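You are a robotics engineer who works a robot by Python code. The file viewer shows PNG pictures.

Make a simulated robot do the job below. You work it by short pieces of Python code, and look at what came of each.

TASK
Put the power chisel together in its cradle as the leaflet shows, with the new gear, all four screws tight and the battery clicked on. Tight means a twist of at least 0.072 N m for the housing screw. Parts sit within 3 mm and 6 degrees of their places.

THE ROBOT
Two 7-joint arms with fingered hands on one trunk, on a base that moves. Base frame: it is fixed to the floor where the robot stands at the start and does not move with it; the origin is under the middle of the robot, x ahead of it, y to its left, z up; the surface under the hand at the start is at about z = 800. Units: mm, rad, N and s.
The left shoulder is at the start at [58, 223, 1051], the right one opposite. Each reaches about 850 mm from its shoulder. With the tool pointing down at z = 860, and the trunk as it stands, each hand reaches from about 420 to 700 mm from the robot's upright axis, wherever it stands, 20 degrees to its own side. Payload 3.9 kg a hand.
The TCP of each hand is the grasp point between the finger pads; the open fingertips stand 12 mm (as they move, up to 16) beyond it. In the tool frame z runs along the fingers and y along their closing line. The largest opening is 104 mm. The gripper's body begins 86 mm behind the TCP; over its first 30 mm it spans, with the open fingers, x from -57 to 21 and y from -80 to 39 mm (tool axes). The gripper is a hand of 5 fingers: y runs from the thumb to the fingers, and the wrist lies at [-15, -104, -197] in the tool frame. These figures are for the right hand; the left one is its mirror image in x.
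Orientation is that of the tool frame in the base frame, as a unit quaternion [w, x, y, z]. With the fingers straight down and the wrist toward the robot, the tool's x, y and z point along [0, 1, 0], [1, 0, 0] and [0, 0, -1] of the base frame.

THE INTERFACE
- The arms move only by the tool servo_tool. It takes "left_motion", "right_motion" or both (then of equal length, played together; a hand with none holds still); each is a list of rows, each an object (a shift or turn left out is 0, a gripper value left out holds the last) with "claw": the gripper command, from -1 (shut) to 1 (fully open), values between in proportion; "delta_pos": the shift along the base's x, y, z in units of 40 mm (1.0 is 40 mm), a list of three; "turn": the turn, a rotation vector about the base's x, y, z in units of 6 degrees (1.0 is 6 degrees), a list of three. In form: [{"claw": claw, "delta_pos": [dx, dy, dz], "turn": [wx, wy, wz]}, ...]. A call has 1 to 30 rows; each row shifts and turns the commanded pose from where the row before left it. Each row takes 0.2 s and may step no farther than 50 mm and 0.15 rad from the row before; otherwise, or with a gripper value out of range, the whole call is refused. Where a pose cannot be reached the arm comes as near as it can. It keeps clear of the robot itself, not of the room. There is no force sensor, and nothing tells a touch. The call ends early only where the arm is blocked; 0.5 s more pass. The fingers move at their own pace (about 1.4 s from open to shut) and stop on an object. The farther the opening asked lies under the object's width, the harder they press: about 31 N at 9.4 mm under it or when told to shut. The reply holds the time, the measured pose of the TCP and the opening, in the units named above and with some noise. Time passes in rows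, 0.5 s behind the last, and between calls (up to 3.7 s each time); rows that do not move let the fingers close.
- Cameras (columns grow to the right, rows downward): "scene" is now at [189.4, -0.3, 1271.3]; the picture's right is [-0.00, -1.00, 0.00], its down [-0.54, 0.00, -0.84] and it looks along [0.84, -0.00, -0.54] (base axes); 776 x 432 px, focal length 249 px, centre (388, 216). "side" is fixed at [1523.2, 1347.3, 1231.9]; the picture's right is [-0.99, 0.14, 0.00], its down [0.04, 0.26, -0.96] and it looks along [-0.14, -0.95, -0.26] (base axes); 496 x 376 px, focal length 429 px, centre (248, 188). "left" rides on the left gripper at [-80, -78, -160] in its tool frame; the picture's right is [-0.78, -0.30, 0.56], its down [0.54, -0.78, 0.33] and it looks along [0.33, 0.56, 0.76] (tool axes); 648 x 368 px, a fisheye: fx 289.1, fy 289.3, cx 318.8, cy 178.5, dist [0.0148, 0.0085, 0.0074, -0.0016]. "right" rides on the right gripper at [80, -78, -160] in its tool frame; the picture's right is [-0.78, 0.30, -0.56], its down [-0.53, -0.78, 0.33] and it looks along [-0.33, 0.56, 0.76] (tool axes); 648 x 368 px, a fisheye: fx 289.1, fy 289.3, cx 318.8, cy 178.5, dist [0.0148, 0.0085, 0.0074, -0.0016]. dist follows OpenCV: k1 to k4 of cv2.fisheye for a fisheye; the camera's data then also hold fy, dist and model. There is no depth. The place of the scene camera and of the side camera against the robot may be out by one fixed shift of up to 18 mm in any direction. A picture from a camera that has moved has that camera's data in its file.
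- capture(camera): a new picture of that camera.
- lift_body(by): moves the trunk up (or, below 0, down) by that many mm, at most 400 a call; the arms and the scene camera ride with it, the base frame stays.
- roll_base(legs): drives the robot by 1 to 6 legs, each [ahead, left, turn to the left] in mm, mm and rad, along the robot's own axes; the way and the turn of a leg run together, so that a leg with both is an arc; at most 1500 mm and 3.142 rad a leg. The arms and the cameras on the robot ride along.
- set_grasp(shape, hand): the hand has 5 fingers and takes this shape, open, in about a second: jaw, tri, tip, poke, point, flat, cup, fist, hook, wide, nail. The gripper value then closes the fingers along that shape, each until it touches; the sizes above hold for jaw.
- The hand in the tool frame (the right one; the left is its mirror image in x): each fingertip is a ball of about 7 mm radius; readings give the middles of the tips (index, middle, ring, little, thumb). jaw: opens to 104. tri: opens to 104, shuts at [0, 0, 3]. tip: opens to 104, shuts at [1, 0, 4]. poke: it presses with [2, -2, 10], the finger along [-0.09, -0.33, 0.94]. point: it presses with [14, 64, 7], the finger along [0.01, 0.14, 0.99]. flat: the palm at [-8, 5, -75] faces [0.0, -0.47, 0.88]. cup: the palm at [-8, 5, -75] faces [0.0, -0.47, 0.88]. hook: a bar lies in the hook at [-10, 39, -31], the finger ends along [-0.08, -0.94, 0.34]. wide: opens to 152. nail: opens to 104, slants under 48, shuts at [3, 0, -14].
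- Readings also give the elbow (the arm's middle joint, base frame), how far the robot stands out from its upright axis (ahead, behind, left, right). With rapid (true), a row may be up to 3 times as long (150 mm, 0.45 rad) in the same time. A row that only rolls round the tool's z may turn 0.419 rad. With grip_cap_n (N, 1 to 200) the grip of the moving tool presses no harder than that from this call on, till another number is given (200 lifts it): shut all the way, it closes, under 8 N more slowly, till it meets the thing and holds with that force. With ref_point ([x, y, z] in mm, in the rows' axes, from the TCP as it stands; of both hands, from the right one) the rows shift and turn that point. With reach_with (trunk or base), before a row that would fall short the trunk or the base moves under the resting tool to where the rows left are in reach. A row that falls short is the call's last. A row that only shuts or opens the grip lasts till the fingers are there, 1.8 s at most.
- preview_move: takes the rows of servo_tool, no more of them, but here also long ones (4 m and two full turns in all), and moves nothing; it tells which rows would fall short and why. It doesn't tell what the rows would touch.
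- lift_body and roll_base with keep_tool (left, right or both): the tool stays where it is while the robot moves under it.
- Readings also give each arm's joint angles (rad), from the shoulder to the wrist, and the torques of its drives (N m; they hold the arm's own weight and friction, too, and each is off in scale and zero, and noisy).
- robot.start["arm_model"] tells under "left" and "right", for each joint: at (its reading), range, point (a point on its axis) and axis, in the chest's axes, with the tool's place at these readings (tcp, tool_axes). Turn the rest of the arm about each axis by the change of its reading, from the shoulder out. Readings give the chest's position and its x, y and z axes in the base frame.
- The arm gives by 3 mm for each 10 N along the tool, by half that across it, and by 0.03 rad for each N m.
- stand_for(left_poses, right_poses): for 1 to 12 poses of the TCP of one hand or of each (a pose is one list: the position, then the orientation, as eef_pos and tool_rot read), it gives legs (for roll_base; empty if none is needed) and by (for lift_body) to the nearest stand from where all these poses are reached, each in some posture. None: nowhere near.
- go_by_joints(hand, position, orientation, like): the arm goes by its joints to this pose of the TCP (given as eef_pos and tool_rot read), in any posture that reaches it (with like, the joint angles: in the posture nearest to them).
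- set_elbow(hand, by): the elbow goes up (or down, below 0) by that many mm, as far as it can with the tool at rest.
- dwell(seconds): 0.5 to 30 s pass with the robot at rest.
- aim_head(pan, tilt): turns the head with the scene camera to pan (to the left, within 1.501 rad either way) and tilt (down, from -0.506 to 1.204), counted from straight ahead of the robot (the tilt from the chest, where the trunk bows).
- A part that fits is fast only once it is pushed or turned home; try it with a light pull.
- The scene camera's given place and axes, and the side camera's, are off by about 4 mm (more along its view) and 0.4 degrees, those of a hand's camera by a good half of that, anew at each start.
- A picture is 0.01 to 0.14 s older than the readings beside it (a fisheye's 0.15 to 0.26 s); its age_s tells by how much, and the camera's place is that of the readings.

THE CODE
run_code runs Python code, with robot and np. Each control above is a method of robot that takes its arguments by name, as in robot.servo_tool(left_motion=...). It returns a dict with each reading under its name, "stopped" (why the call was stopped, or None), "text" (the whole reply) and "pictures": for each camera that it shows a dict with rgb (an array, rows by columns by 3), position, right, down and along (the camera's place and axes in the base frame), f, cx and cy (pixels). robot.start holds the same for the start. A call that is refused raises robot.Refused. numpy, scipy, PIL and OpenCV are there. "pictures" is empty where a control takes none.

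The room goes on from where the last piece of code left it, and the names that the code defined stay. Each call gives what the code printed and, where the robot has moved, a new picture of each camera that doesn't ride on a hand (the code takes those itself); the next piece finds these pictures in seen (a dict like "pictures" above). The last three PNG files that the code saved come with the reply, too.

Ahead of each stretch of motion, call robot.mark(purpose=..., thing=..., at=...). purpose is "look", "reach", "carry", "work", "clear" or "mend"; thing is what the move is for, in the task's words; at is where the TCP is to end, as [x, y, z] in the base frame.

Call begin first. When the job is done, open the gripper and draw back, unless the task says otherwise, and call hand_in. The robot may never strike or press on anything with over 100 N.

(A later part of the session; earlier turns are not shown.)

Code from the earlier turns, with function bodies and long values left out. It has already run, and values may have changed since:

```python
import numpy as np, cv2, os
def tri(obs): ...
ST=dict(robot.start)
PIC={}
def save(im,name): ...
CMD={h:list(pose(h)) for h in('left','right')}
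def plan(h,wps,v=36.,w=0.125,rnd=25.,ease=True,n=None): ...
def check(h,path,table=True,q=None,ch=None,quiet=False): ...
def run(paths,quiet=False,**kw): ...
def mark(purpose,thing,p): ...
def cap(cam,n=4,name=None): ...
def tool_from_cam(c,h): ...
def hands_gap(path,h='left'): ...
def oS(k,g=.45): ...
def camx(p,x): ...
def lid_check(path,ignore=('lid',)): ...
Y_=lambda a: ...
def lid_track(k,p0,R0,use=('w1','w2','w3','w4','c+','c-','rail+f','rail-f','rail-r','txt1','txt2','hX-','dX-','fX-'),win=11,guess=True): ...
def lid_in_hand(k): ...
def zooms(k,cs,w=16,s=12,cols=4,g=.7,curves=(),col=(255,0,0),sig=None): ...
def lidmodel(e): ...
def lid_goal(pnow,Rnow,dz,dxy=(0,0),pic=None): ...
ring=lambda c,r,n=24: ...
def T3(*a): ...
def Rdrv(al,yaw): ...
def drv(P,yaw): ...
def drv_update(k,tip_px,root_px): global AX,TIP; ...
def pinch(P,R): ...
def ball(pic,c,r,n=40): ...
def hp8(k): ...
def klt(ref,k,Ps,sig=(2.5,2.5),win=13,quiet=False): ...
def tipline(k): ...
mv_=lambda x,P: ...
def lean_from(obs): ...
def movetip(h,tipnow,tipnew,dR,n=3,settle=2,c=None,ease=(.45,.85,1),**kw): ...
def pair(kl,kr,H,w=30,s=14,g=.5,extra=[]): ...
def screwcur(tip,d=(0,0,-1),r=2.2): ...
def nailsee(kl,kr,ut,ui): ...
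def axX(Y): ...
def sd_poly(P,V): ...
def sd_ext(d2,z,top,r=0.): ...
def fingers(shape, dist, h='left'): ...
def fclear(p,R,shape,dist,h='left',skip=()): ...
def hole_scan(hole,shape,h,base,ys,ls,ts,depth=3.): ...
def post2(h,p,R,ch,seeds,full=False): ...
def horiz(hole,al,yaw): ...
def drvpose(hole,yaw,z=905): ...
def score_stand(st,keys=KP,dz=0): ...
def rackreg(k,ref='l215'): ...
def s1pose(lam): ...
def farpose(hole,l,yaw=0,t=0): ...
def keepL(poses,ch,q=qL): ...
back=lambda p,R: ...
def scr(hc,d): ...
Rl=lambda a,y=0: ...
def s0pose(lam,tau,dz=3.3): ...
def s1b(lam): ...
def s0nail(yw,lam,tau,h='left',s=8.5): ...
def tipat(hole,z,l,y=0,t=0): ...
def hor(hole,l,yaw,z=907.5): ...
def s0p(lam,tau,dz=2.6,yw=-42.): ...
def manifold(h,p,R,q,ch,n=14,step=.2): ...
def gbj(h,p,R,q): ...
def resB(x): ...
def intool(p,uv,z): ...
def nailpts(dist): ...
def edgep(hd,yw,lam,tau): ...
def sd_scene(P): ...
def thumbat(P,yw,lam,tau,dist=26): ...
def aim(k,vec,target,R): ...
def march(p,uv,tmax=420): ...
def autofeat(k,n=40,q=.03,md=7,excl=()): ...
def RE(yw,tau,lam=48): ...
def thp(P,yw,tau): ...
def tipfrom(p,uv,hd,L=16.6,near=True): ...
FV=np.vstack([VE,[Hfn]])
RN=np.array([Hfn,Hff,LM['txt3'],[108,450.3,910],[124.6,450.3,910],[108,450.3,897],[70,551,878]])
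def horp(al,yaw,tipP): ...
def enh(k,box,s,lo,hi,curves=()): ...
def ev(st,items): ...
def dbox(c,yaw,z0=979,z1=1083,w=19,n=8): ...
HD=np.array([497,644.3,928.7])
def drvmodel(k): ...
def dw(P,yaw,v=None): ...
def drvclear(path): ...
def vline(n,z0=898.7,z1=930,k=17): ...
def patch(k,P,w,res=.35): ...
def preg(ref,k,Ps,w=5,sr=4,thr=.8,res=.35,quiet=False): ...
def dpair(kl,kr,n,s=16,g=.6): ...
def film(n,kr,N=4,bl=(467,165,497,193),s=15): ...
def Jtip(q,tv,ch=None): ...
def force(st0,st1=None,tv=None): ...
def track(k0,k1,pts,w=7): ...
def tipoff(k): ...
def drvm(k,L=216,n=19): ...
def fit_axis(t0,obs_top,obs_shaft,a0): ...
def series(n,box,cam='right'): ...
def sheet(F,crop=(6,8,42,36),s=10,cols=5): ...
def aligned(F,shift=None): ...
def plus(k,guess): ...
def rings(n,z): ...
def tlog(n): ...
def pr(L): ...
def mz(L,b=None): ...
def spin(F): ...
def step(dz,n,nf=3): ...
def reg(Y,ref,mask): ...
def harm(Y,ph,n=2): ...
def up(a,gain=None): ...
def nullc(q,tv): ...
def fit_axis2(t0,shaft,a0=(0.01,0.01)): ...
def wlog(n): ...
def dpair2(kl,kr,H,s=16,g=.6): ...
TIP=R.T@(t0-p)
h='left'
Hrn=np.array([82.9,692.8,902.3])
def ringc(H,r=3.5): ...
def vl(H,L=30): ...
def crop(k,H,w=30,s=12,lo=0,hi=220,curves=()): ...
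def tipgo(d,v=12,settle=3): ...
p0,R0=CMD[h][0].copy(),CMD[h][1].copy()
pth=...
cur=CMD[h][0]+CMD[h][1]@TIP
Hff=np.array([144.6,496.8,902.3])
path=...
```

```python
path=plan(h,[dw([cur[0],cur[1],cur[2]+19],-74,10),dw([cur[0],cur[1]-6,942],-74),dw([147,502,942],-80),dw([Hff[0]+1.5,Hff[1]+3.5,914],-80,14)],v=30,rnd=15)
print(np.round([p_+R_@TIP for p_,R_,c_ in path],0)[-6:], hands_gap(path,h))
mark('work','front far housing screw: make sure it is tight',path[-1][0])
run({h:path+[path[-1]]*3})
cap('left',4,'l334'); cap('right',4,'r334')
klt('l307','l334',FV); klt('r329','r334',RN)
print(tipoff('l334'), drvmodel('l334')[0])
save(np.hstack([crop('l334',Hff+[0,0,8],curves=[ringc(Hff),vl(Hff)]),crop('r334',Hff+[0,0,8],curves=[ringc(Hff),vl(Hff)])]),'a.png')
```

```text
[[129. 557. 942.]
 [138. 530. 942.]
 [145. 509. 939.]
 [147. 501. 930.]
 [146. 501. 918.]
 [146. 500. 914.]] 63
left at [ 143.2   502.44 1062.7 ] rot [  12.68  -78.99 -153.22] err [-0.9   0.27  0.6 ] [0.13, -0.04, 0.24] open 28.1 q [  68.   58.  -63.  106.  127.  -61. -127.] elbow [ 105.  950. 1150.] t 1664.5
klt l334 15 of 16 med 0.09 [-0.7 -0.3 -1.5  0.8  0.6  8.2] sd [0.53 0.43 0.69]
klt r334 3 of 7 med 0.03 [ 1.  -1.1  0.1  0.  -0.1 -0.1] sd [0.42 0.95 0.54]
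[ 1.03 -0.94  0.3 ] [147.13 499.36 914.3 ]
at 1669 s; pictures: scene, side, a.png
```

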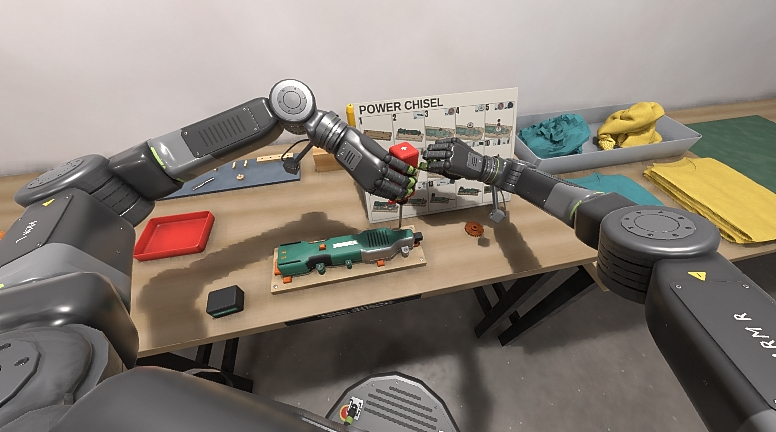

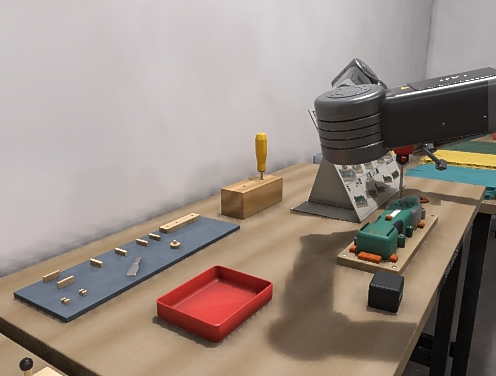

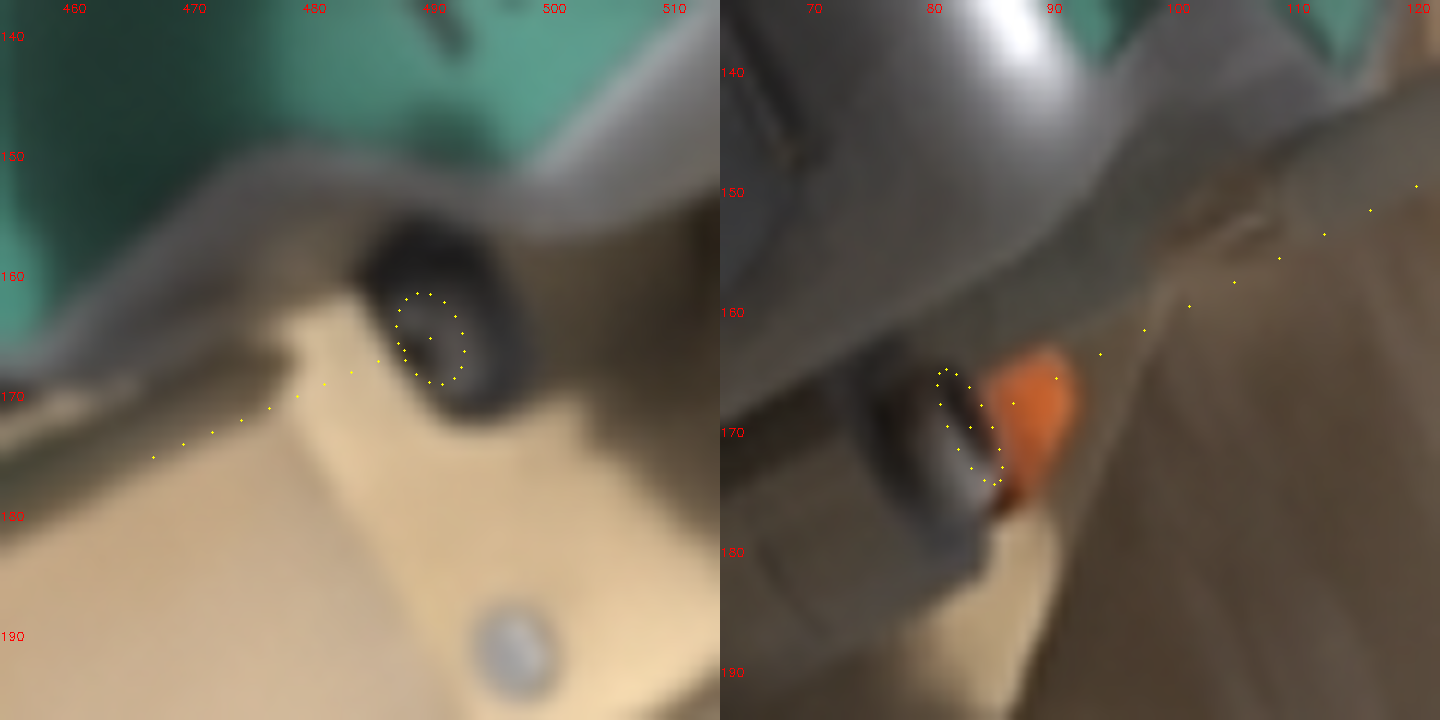

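```python
save(np.hstack([crop('l334',Hff+[0,0,14],w=20,s=18,lo=20,hi=220),crop('r334',Hff+[0,0,14],w=20,s=18,lo=30,hi=130)]),'a.png')
print(tri([(PIC['l334'],479.0,166.7),(PIC['r334'],98.5,156.0)]))
```

```text
(array([142.14, 498.31, 916.4 ]), [array([-0.1, -0.2]), array([0.1, 0.3])])
at 1669 s; pictures: a.png
```

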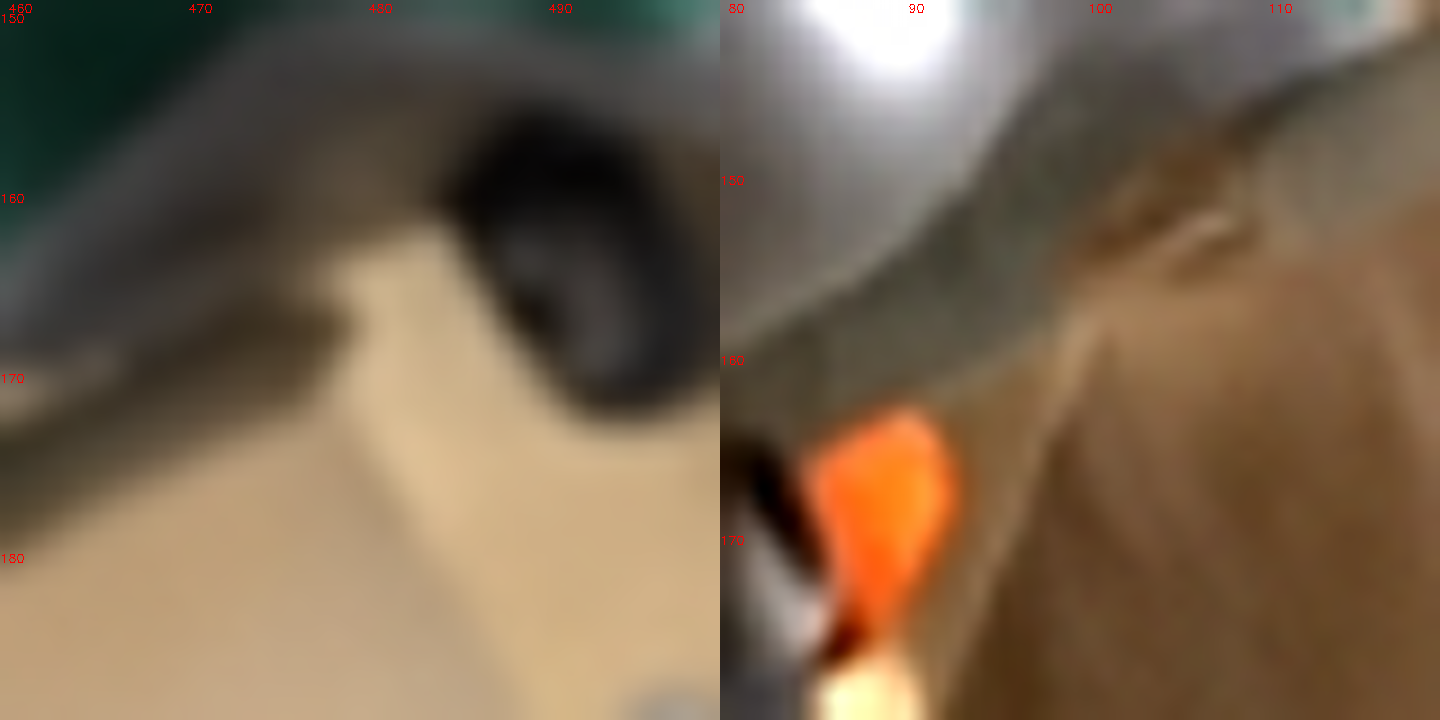

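```python
print(tri([(PIC['l334'],488.6,166.2),(PIC['r334'],83.0,168.6)]))
t1=np.array([142.14,498.31,916.4]); p,R=tool_from_cam(PIC['l334'],'left'); TIP=R.T@(t1-p); print(TIP)
tipgo([2.7,-1.4,-12.0],v=6)
base=dict(ST)
B0=wlog(8)
cap('left',3,'l335'); cap('right',3,'r335')
klt('l307','l335',FV); klt('r329','r335',RN)
print(tipoff('l335'), drvmodel('l335')[0])
save(np.hstack([crop('l335',Hff+[0,0,4],w=20,s=18,lo=10,hi=180,curves=[ringc(Hff),vl(Hff)]),crop('r335',Hff+[0,0,4],w=20,s=18,lo=20,hi=150,curves=[ringc(Hff),vl(Hff)])]),'a.png')
```

```text
(array([144.25, 495.67, 903.12]), [array([-0.2, -0.4]), array([0.3, 0.6])])
[-117.84   13.89   85.19]
left at [ 145.57  501.76 1049.3 ] rot [  12.68  -78.99 -153.22] err [-1.23  0.98 -0.8 ] [0.13, -0.04, 0.24] open 27.9 q [  67.   57.  -64.  105.  127.  -60. -128.] elbow [ 102.  949. 1142.] t 1672.6
F [-0.  -0.   0.1] M -0.063 +- 0.013 [-0.08 -0.02 -0.06 -0.05 -0.13 -0.04 -0.03 -0.08] Fz [ 0. -0. -0.  0.  0.  0.  0. -0.]
klt l335 15 of 16 med 0.09 [ 0.9  0.1 -0.5  2.3  0.2  3.2] sd [0.57 0.63 0.92]
klt r335 3 of 7 med 0.02 [ 1.  -1.1  0.  -0.  -0.2 -0.1] sd [0.42 0.95 0.55]
[ 0.62 -0.67  0.26] [144.41 497.25 904.35]
at 1683 s; pictures: scene, side, a.png
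```

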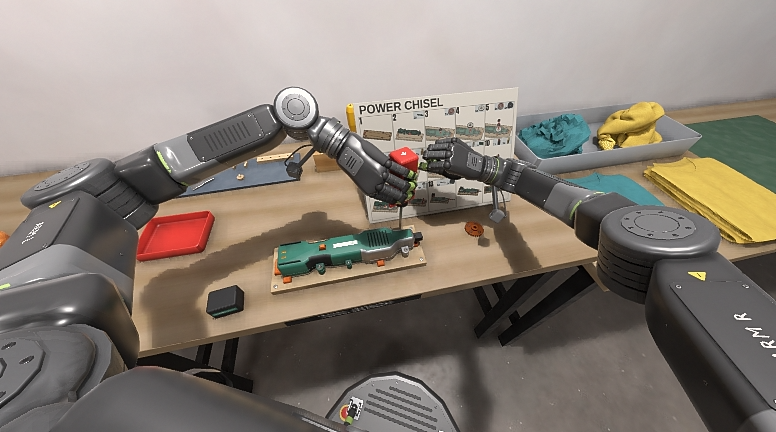

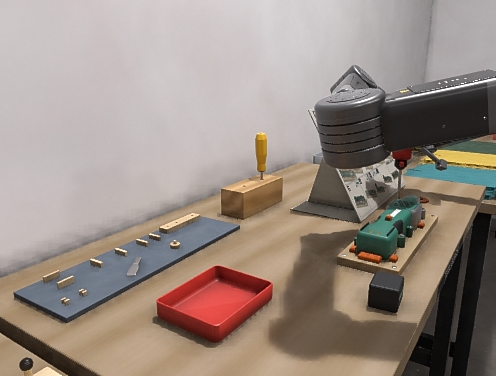

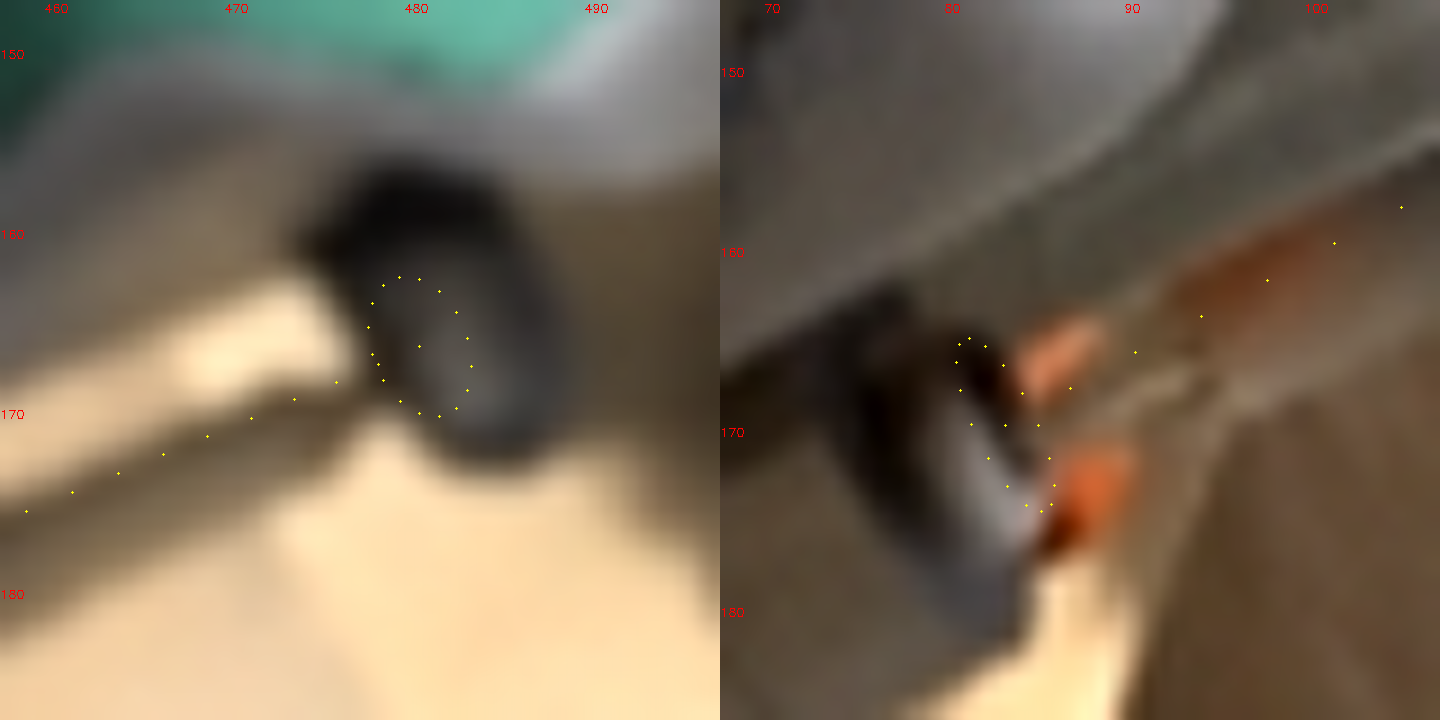

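```python
p0,R0=CMD[h][0].copy(),CMD[h][1].copy()
pth=[(p0+np.array(d),R0,-1) for d in [[-1.0,-0.6,-0.5],[-1.0,-0.6,-2.0],[-1.0,-0.6,-4.0],[-1.0,-0.6,-6.],[-1.0,-0.6,-8.],[-1.0,-0.6,-10.],[-1.0,-0.6,-10.]]]
run({h:pth})
B1=wlog(12)
cap('left',1,'l336'); cap('right',1,'r336')
save(np.hstack([crop('l336',Hff+[0,0,4],w=20,s=18,lo=10,hi=180,curves=[ringc(Hff),vl(Hff)]),crop('r336',Hff+[0,0,4],w=20,s=18,lo=20,hi=150,curves=[ringc(Hff),vl(Hff)])]),'a.png')
```

```text
left at [ 145.03  500.87 1045.8 ] rot [  12.77  -79.52 -152.89] err [-0.77  0.69  5.7 ] [-0.28, -0.12, 0.29] open 29.0 q [  66.   57.  -63.  105.  126.  -59. -129.] elbow [ 100.  947. 1138.] t 1686.6
F [ 0.4  0.3 11.6] M 0.020 +- 0.021 [-0.04  0.03  0.16  0.04  0.01 -0.03 -0.02 -0.07  0.03  0.01  0.16 -0.03] Fz [11. 10. 11. 12. 12. 13. 13. 11. 11. 11. 11. 13.]
at 1698 s; pictures: scene, side, a.png
```

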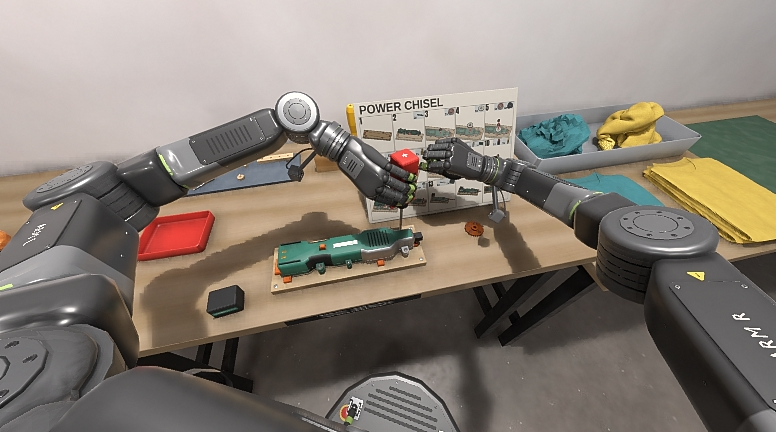

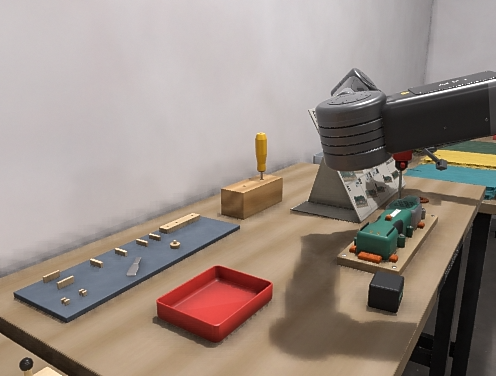

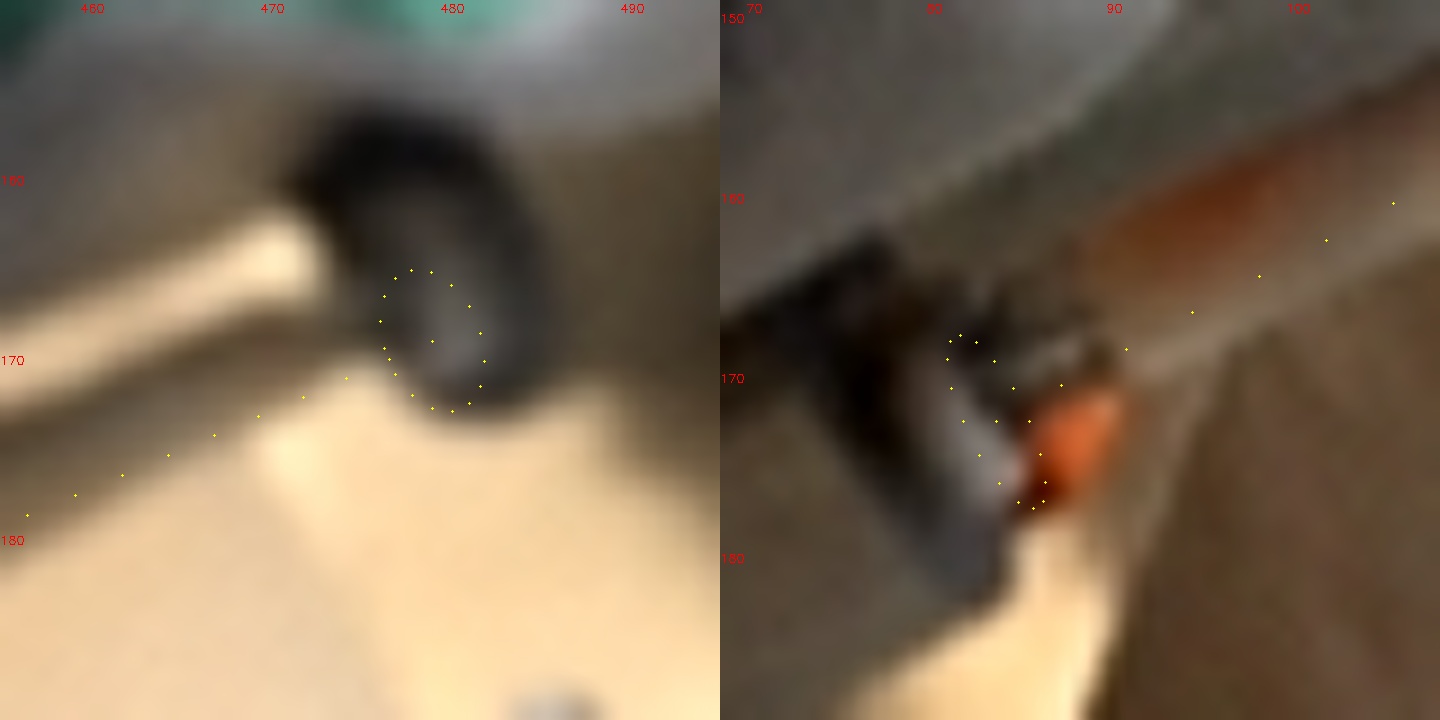

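```python
mark('carry','power screwdriver back to its block',[493,647,1016])
tipgo([0.5,0,30],v=14,settle=1)
cap('left',3,'l337'); cap('right',3,'r337'); cap('scene',4,'s42')
klt('l307','l337',FV); klt('r329','r337',RN)
m=drvm('l337'); print(m[0], tipoff('l337'))
save(np.hstack([crop('l337',m[0],w=20,s=18,lo=10,hi=200,curves=[m]),crop('r337',m[0],w=20,s=18,lo=20,hi=170,curves=[m])]),'a.png')
save(np.vstack([enh('l337',(340,140,540,250),6,0,200,[m]),enh('r337',(70,60,270,170),6,0,200,[m])]),'b.png')
save(crop('s42',m[12],w=50,s=8,lo=0,hi=255,curves=[m]),'c.png')
```

```text
left at [ 145.25  501.07 1070.4 ] rot [  12.45  -79.07 -153.2 ] err [-1.05  0.89  0.3 ] [0.07, 0.09, 0.16] open 28.8 q [  68.   57.  -62.  105.  127.  -62. -126.] elbow [ 106.  944. 1148.] t 1700.3
klt l337 15 of 16 med 0.13 [ 0.5  0.3 -1.   2.3  1.5  5.5] sd [0.75 0.71 1.11]
klt r337 3 of 7 med 0.06 [ 1.4 -0.9 -0.   0.1  0.1 -0.2] sd [0.43 0.99 0.56]
[144.94 495.72 924.04] [ 1.65 -1.59 -0.05]
at 1706 s; pictures: scene, side, a.png, b.png, c.png
```

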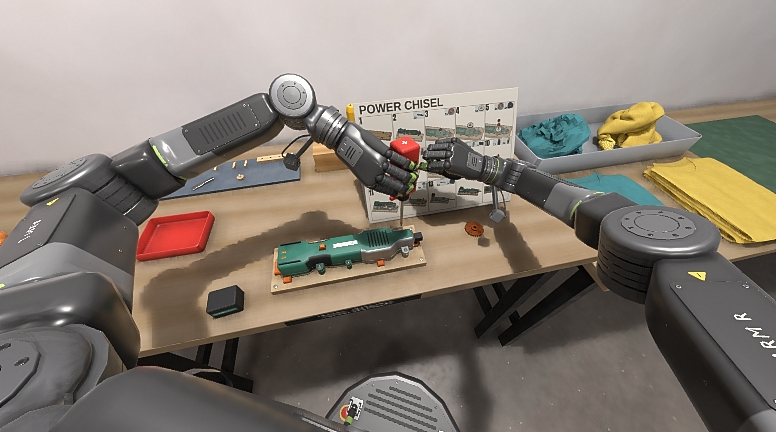

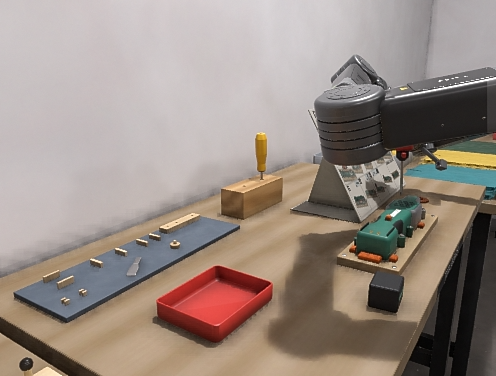

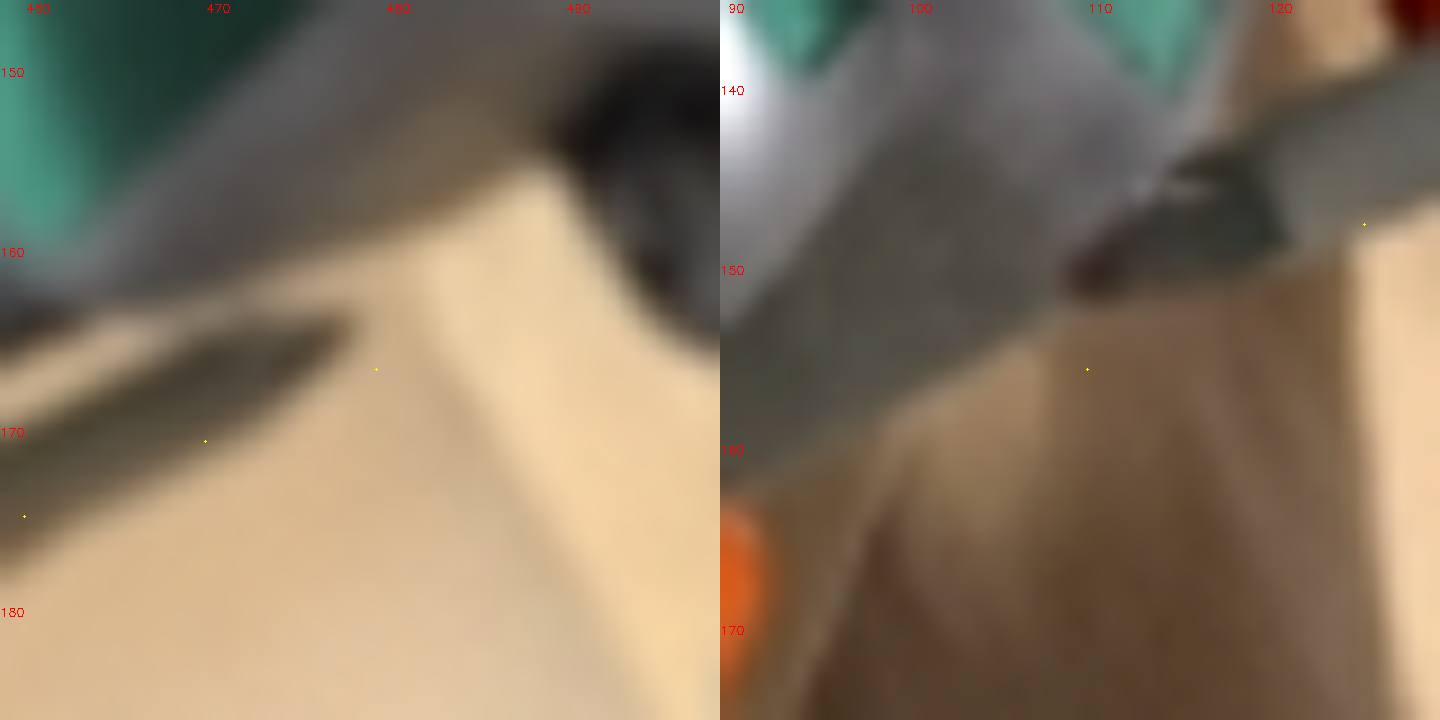

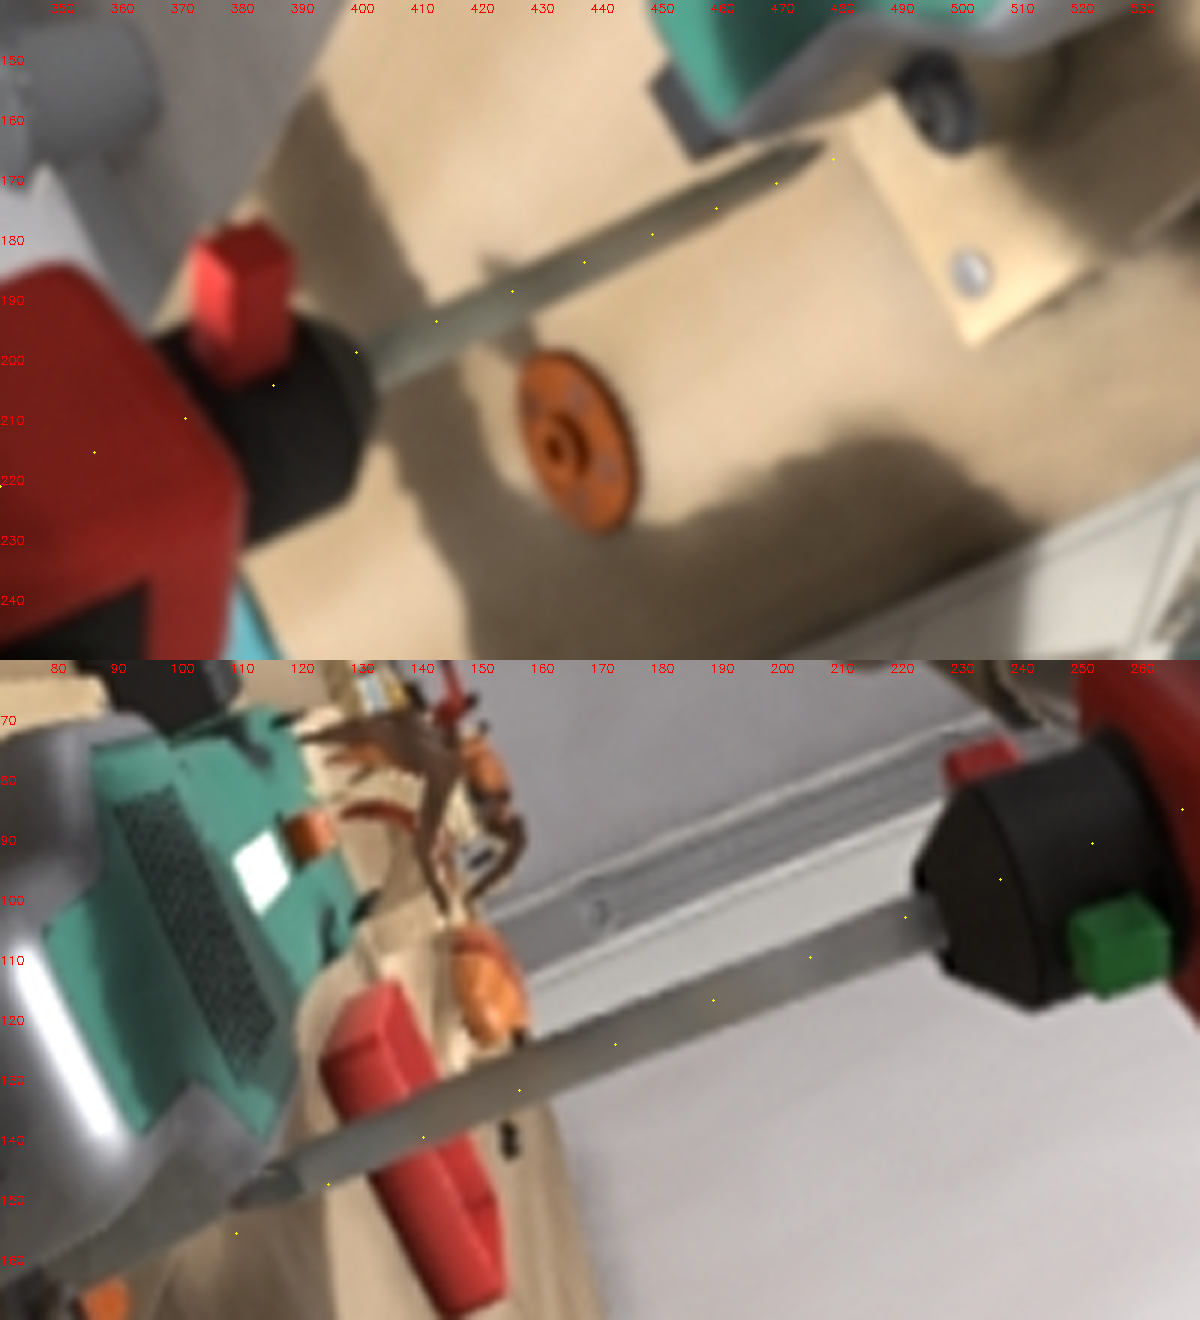

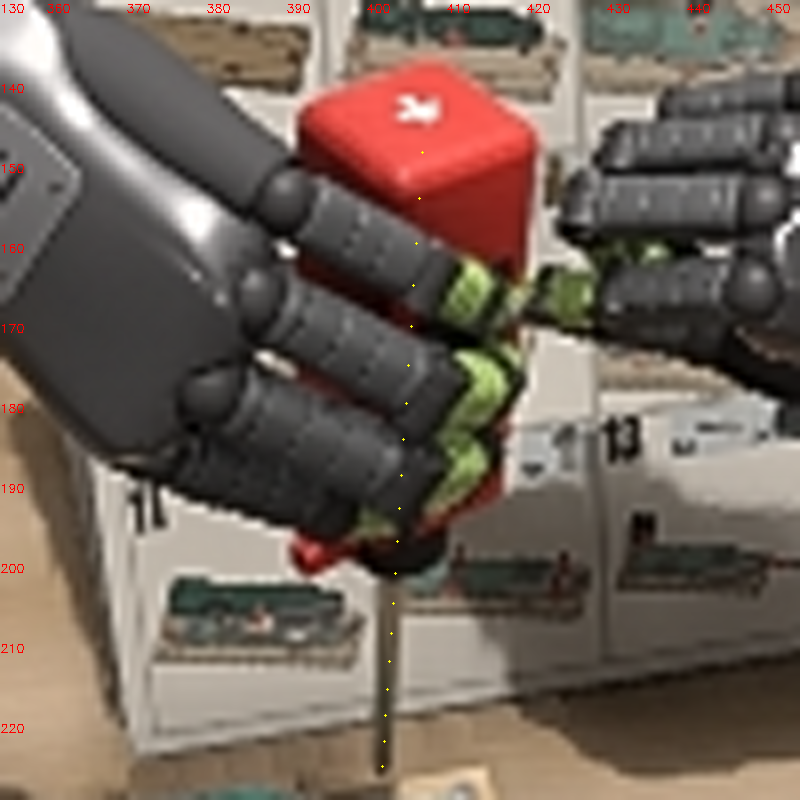

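```python
t0,res=tri([(PIC['l337'],477.5,164.0),(PIC['r337'],108.3,150.8)]); print(t0,res)
pl=plus('s42',(405,142.5)); print(pl)
a=fit_axis(t0,[('s42',pl[0],pl[1])],[('l337',404,198.3),('r337',221,104.3),('s42',401.2,203)],np.array([0.001,0.001]))
p,R=tool_from_cam(PIC['l337'],'left')
TIP=R.T@(t0-p); AX=R.T@a; print(TIP,AX)
cur=CMD[h][0]+CMD[h][1]@TIP; print(cur)
wps=[dw([cur[0]+5,cur[1]+25,952],-80),dw([200,620,962],-65),dw([300,690,968],-45),dw([440,665,966],-6),dw([497,644.3,958],0),dw([497,644.3,940],0,12)]
path=plan(h,wps,v=36)
print(len(path)); check(h,path); print(drvclear(path), hands_gap(path,h))
print(np.round([p_+R_@TIP for p_,R_,c_ in path],0))
print(path[-1][0], path[-1][1])
```

```text
[142.27 496.5  924.65] [array([-0.2, -0.3]), array([0.2, 0.4])]
(np.float64(405.2801696020874), np.float64(142.7713633398565))
axis [ 0.05 -0.01] res [-0.6  1.6 -0.1 -0.3 -1.5]
[-117.92   16.32   83.7 ] [ 0.82 -0.12 -0.56]
[140.63 498.13 924.7 ]
18
left 18 rows; ik err 0.0 q [ 78.  55. -67.  74.  71. -41. -64.] {'leaf': (55.0, 3, 14), 'tools': (-8.0, 0, 16)}
{'block': (13.0, 0, 17), 'tools': (-27.0, 5, 15), 'cradle': (40.0, 0, 0), 'works': (3.0, 0, 0)} 72
[[142. 506. 934.]
 [150. 529. 949.]
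 [166. 559. 956.]
 [183. 590. 959.]
 [203. 618. 962.]
 [230. 641. 964.]
 [259. 661. 966.]
 [288. 680. 967.]
 [315. 687. 968.]
 [340. 683. 967.]
 [365. 678. 967.]
 [391. 674. 967.]
 [416. 669. 966.]
 [443. 663. 965.]
 [474. 653. 961.]
 [494. 645. 954.]
 [497. 644. 944.]
 [497. 644. 940.]]
[ 494.13  643.84 1085.5 ] [[ 0.56  0.    0.83]
 [-0.09 -0.99  0.07]
 [ 0.82 -0.12 -0.56]]
at 1706 s; pictures: none, as the robot has not moved
```

```python
run({h:path+[path[-1]]*3})
cap('left',4,'l338'); cap('side',6,'d42'); cap('scene',4,'s43')
m=drvm('l338'); print(m[0], tipoff('l338'), HD)
save(np.hstack([crop('l338',HD+[0,0,6],w=30,s=12,lo=0,hi=230,curves=[m,ringc(HD,5),vl(HD)]),crop('d42',HD+[0,0,6],w=30,s=12,lo=0,hi=230,curves=[m,ringc(HD,5),vl(HD)])]),'a.png')
```

```text
left at [ 491.58  645.8  1086.5 ] rot [ 48.82 -38.65 -85.11] err [-2.55  1.96  1.  ] [0.27, -0.0, 0.24] open 28.7 q [ 79.  56. -69.  76.  71. -41. -62.] elbow [ 117.  937. 1179.] t 1712.4
[496.59 643.87 942.42] [-0.41 -0.43  2.42] [497.  644.3 928.7]
at 1720 s; pictures: scene, side, a.png
```

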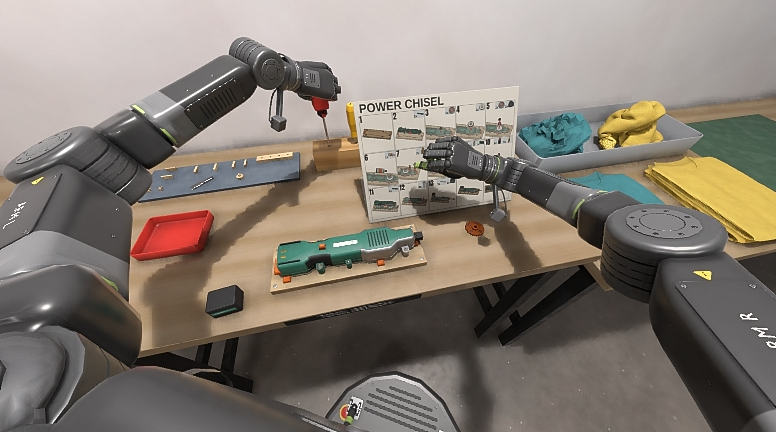

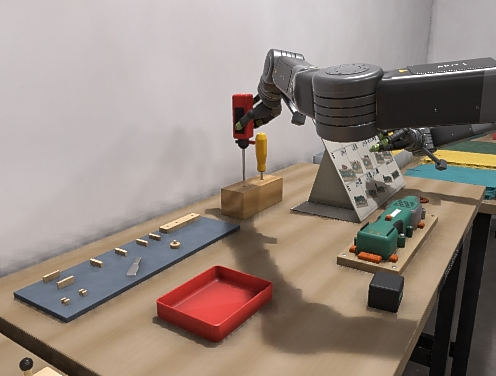

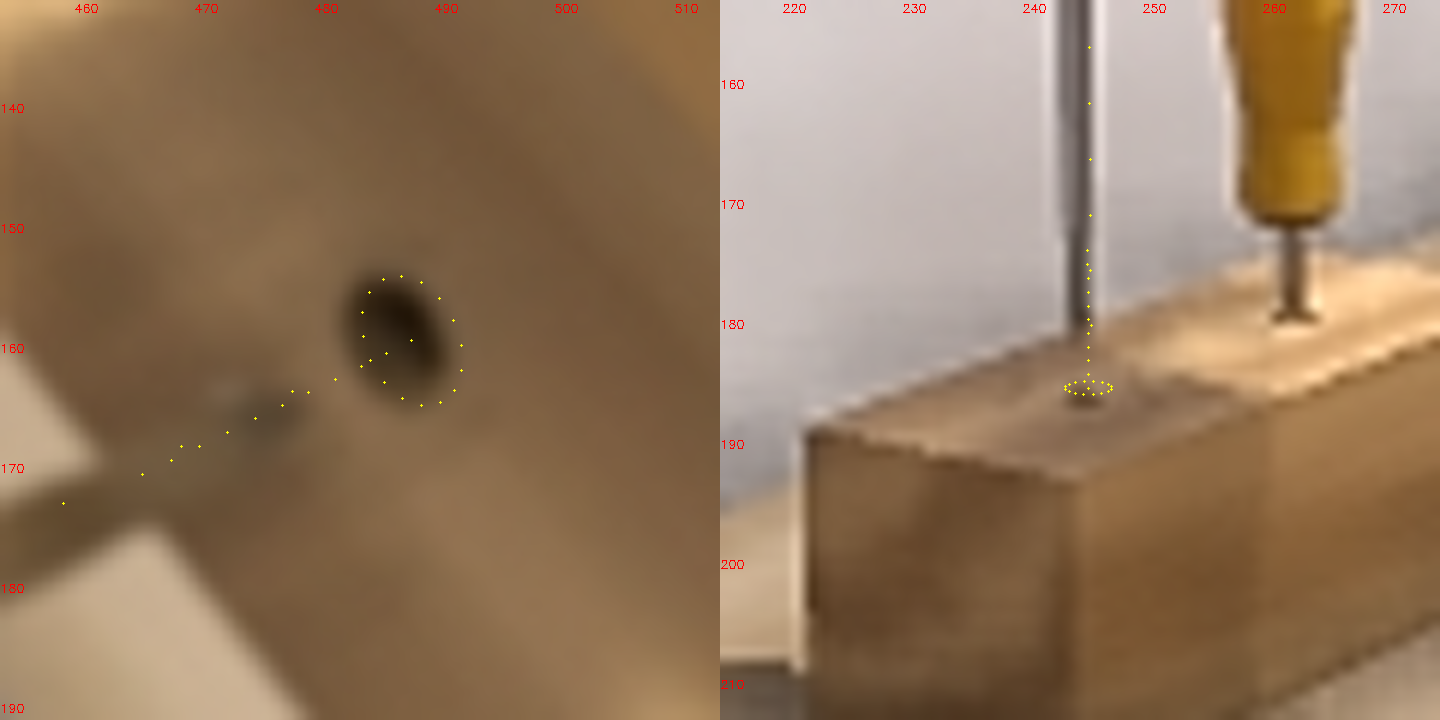

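```python
base=dict(ST)
p0,R0=CMD[h][0].copy(),CMD[h][1].copy()
dd=np.array([-0.9,-0.7,0])
pth=plan(h,[(p0+dd+[0,0,-8],R0,None,6),(p0+dd+[0,0,-24],R0,None,6)],v=6)
run({h:pth})
print(force(base)[0])
cap('left',1,'l339'); cap('side',2,'d43')
m=drvm('l339')
save(np.hstack([crop('l339',HD+[0,0,6],w=30,s=12,lo=0,hi=230,curves=[m,ringc(HD,5)]),crop('d43',HD+[0,0,6],w=30,s=12,lo=0,hi=230,curves=[m,ringc(HD,5)])]),'a.png')
```

```text
left at [ 492.83  642.48 1063.6 ] rot [ 48.71 -38.89 -84.98] err [-0.4  -0.66  2.1 ] [0.03, -0.1, 0.23] open 28.7 q [ 76.  56. -69.  76.  69. -38. -61.] elbow [ 113.  936. 1168.] t 1723.7
[0.1 0.2 5.2]
at 1726 s; pictures: scene, side, a.png
```

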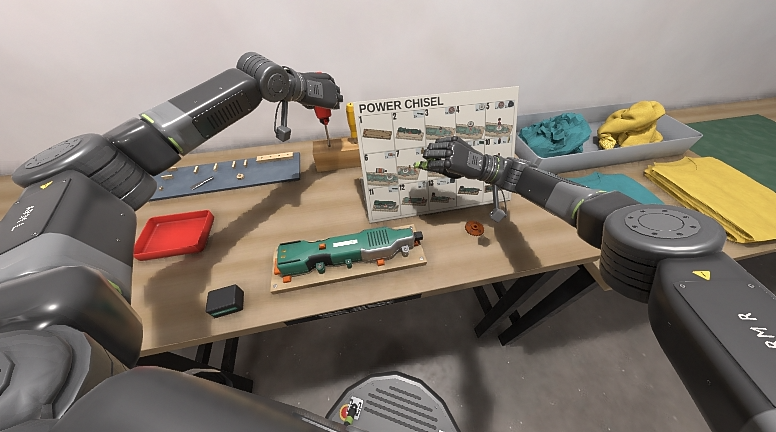

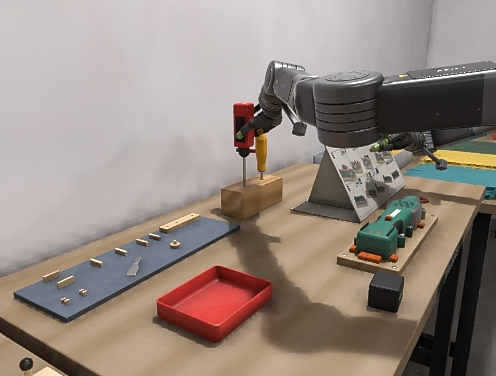

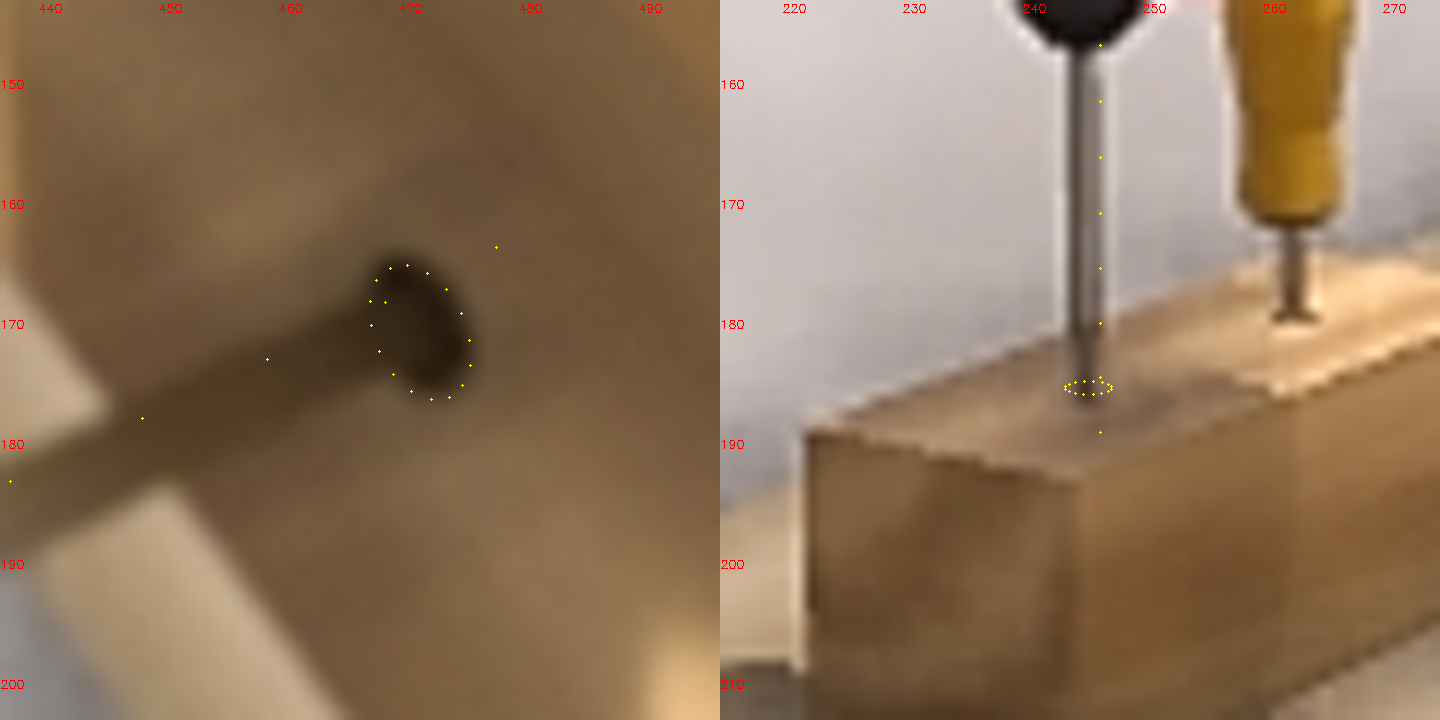

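```python
p0,R0=CMD[h][0].copy(),CMD[h][1].copy()
dd=np.array([0.5,1.5,0])
pth=[(p0+dd,R0,-1),(p0+dd+[0,0,-3],R0,-1),(p0+dd+[0,0,-6],R0,-1)]
run({h:pth})
print(force(base)[0])
cap('left',1,'l340'); cap('side',2,'d44')
m=drvm('l340')
save(np.hstack([crop('l340',HD+[0,0,6],w=30,s=12,lo=0,hi=150),crop('d44',HD+[0,0,26],w=30,s=12,lo=0,hi=230)]),'a.png')
```

```text
left at [ 491.75  645.01 1054.9 ] rot [ 48.76 -38.77 -85.1 ] err [-1.98  0.37 -0.6 ] [0.17, -0.04, 0.19] open 28.7 q [ 76.  56. -69.  76.  69. -38. -61.] elbow [ 111.  938. 1166.] t 1728.8
[ 0.2 -0.3 -0.4]
at 1731 s; pictures: scene, side, a.png
```

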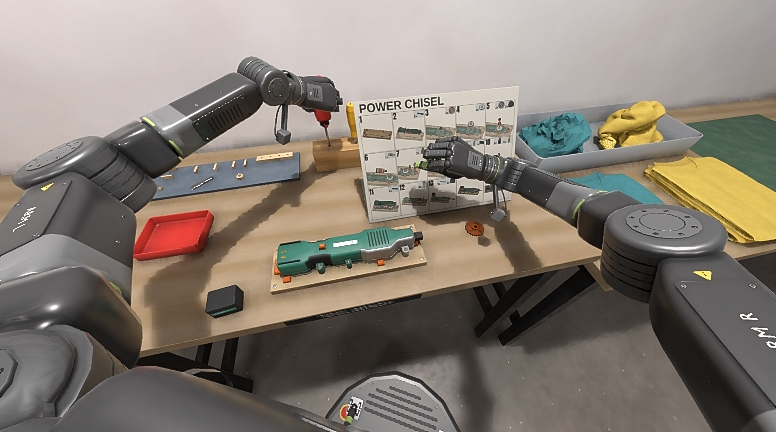

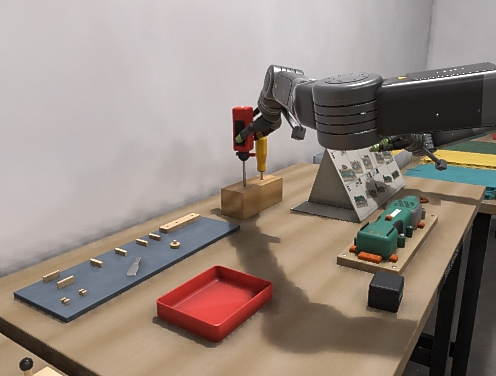

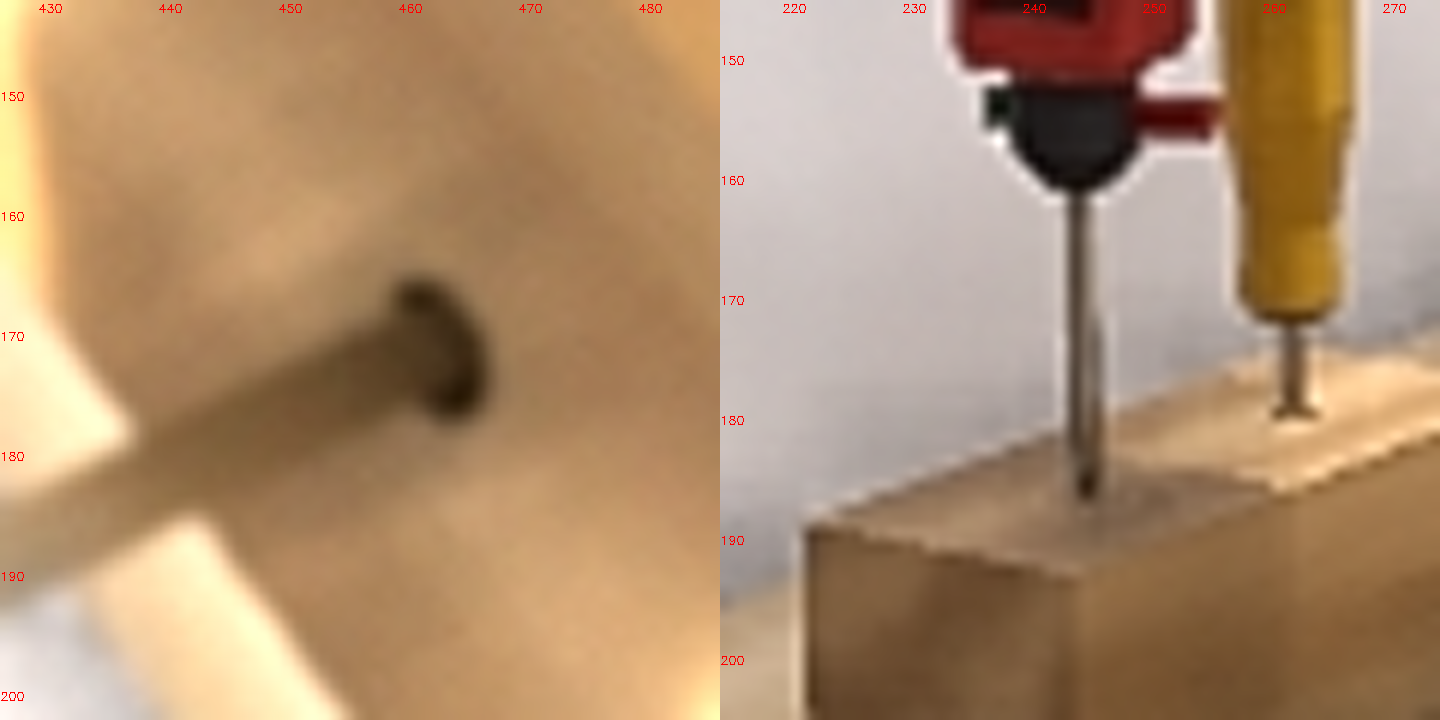

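```python
p0,R0=CMD[h][0].copy(),CMD[h][1].copy()
pth=plan(h,[(p0+[-0.7,0,-43],R0,None,9)],v=9)
run({h:pth})
print(force(base)[0])
```

```text
left at [ 490.66  645.77 1014.1 ] rot [ 48.76 -38.77 -85.1 ] err [-2.37  1.13  1.6 ] [0.17, -0.04, 0.19] open 28.8 q [ 71.  56. -69.  75.  67. -33. -60.] elbow [ 110.  937. 1150.] t 1735.3
[ 0.5 -0.2 -0.6]
at 1736 s; pictures: scene, side
```

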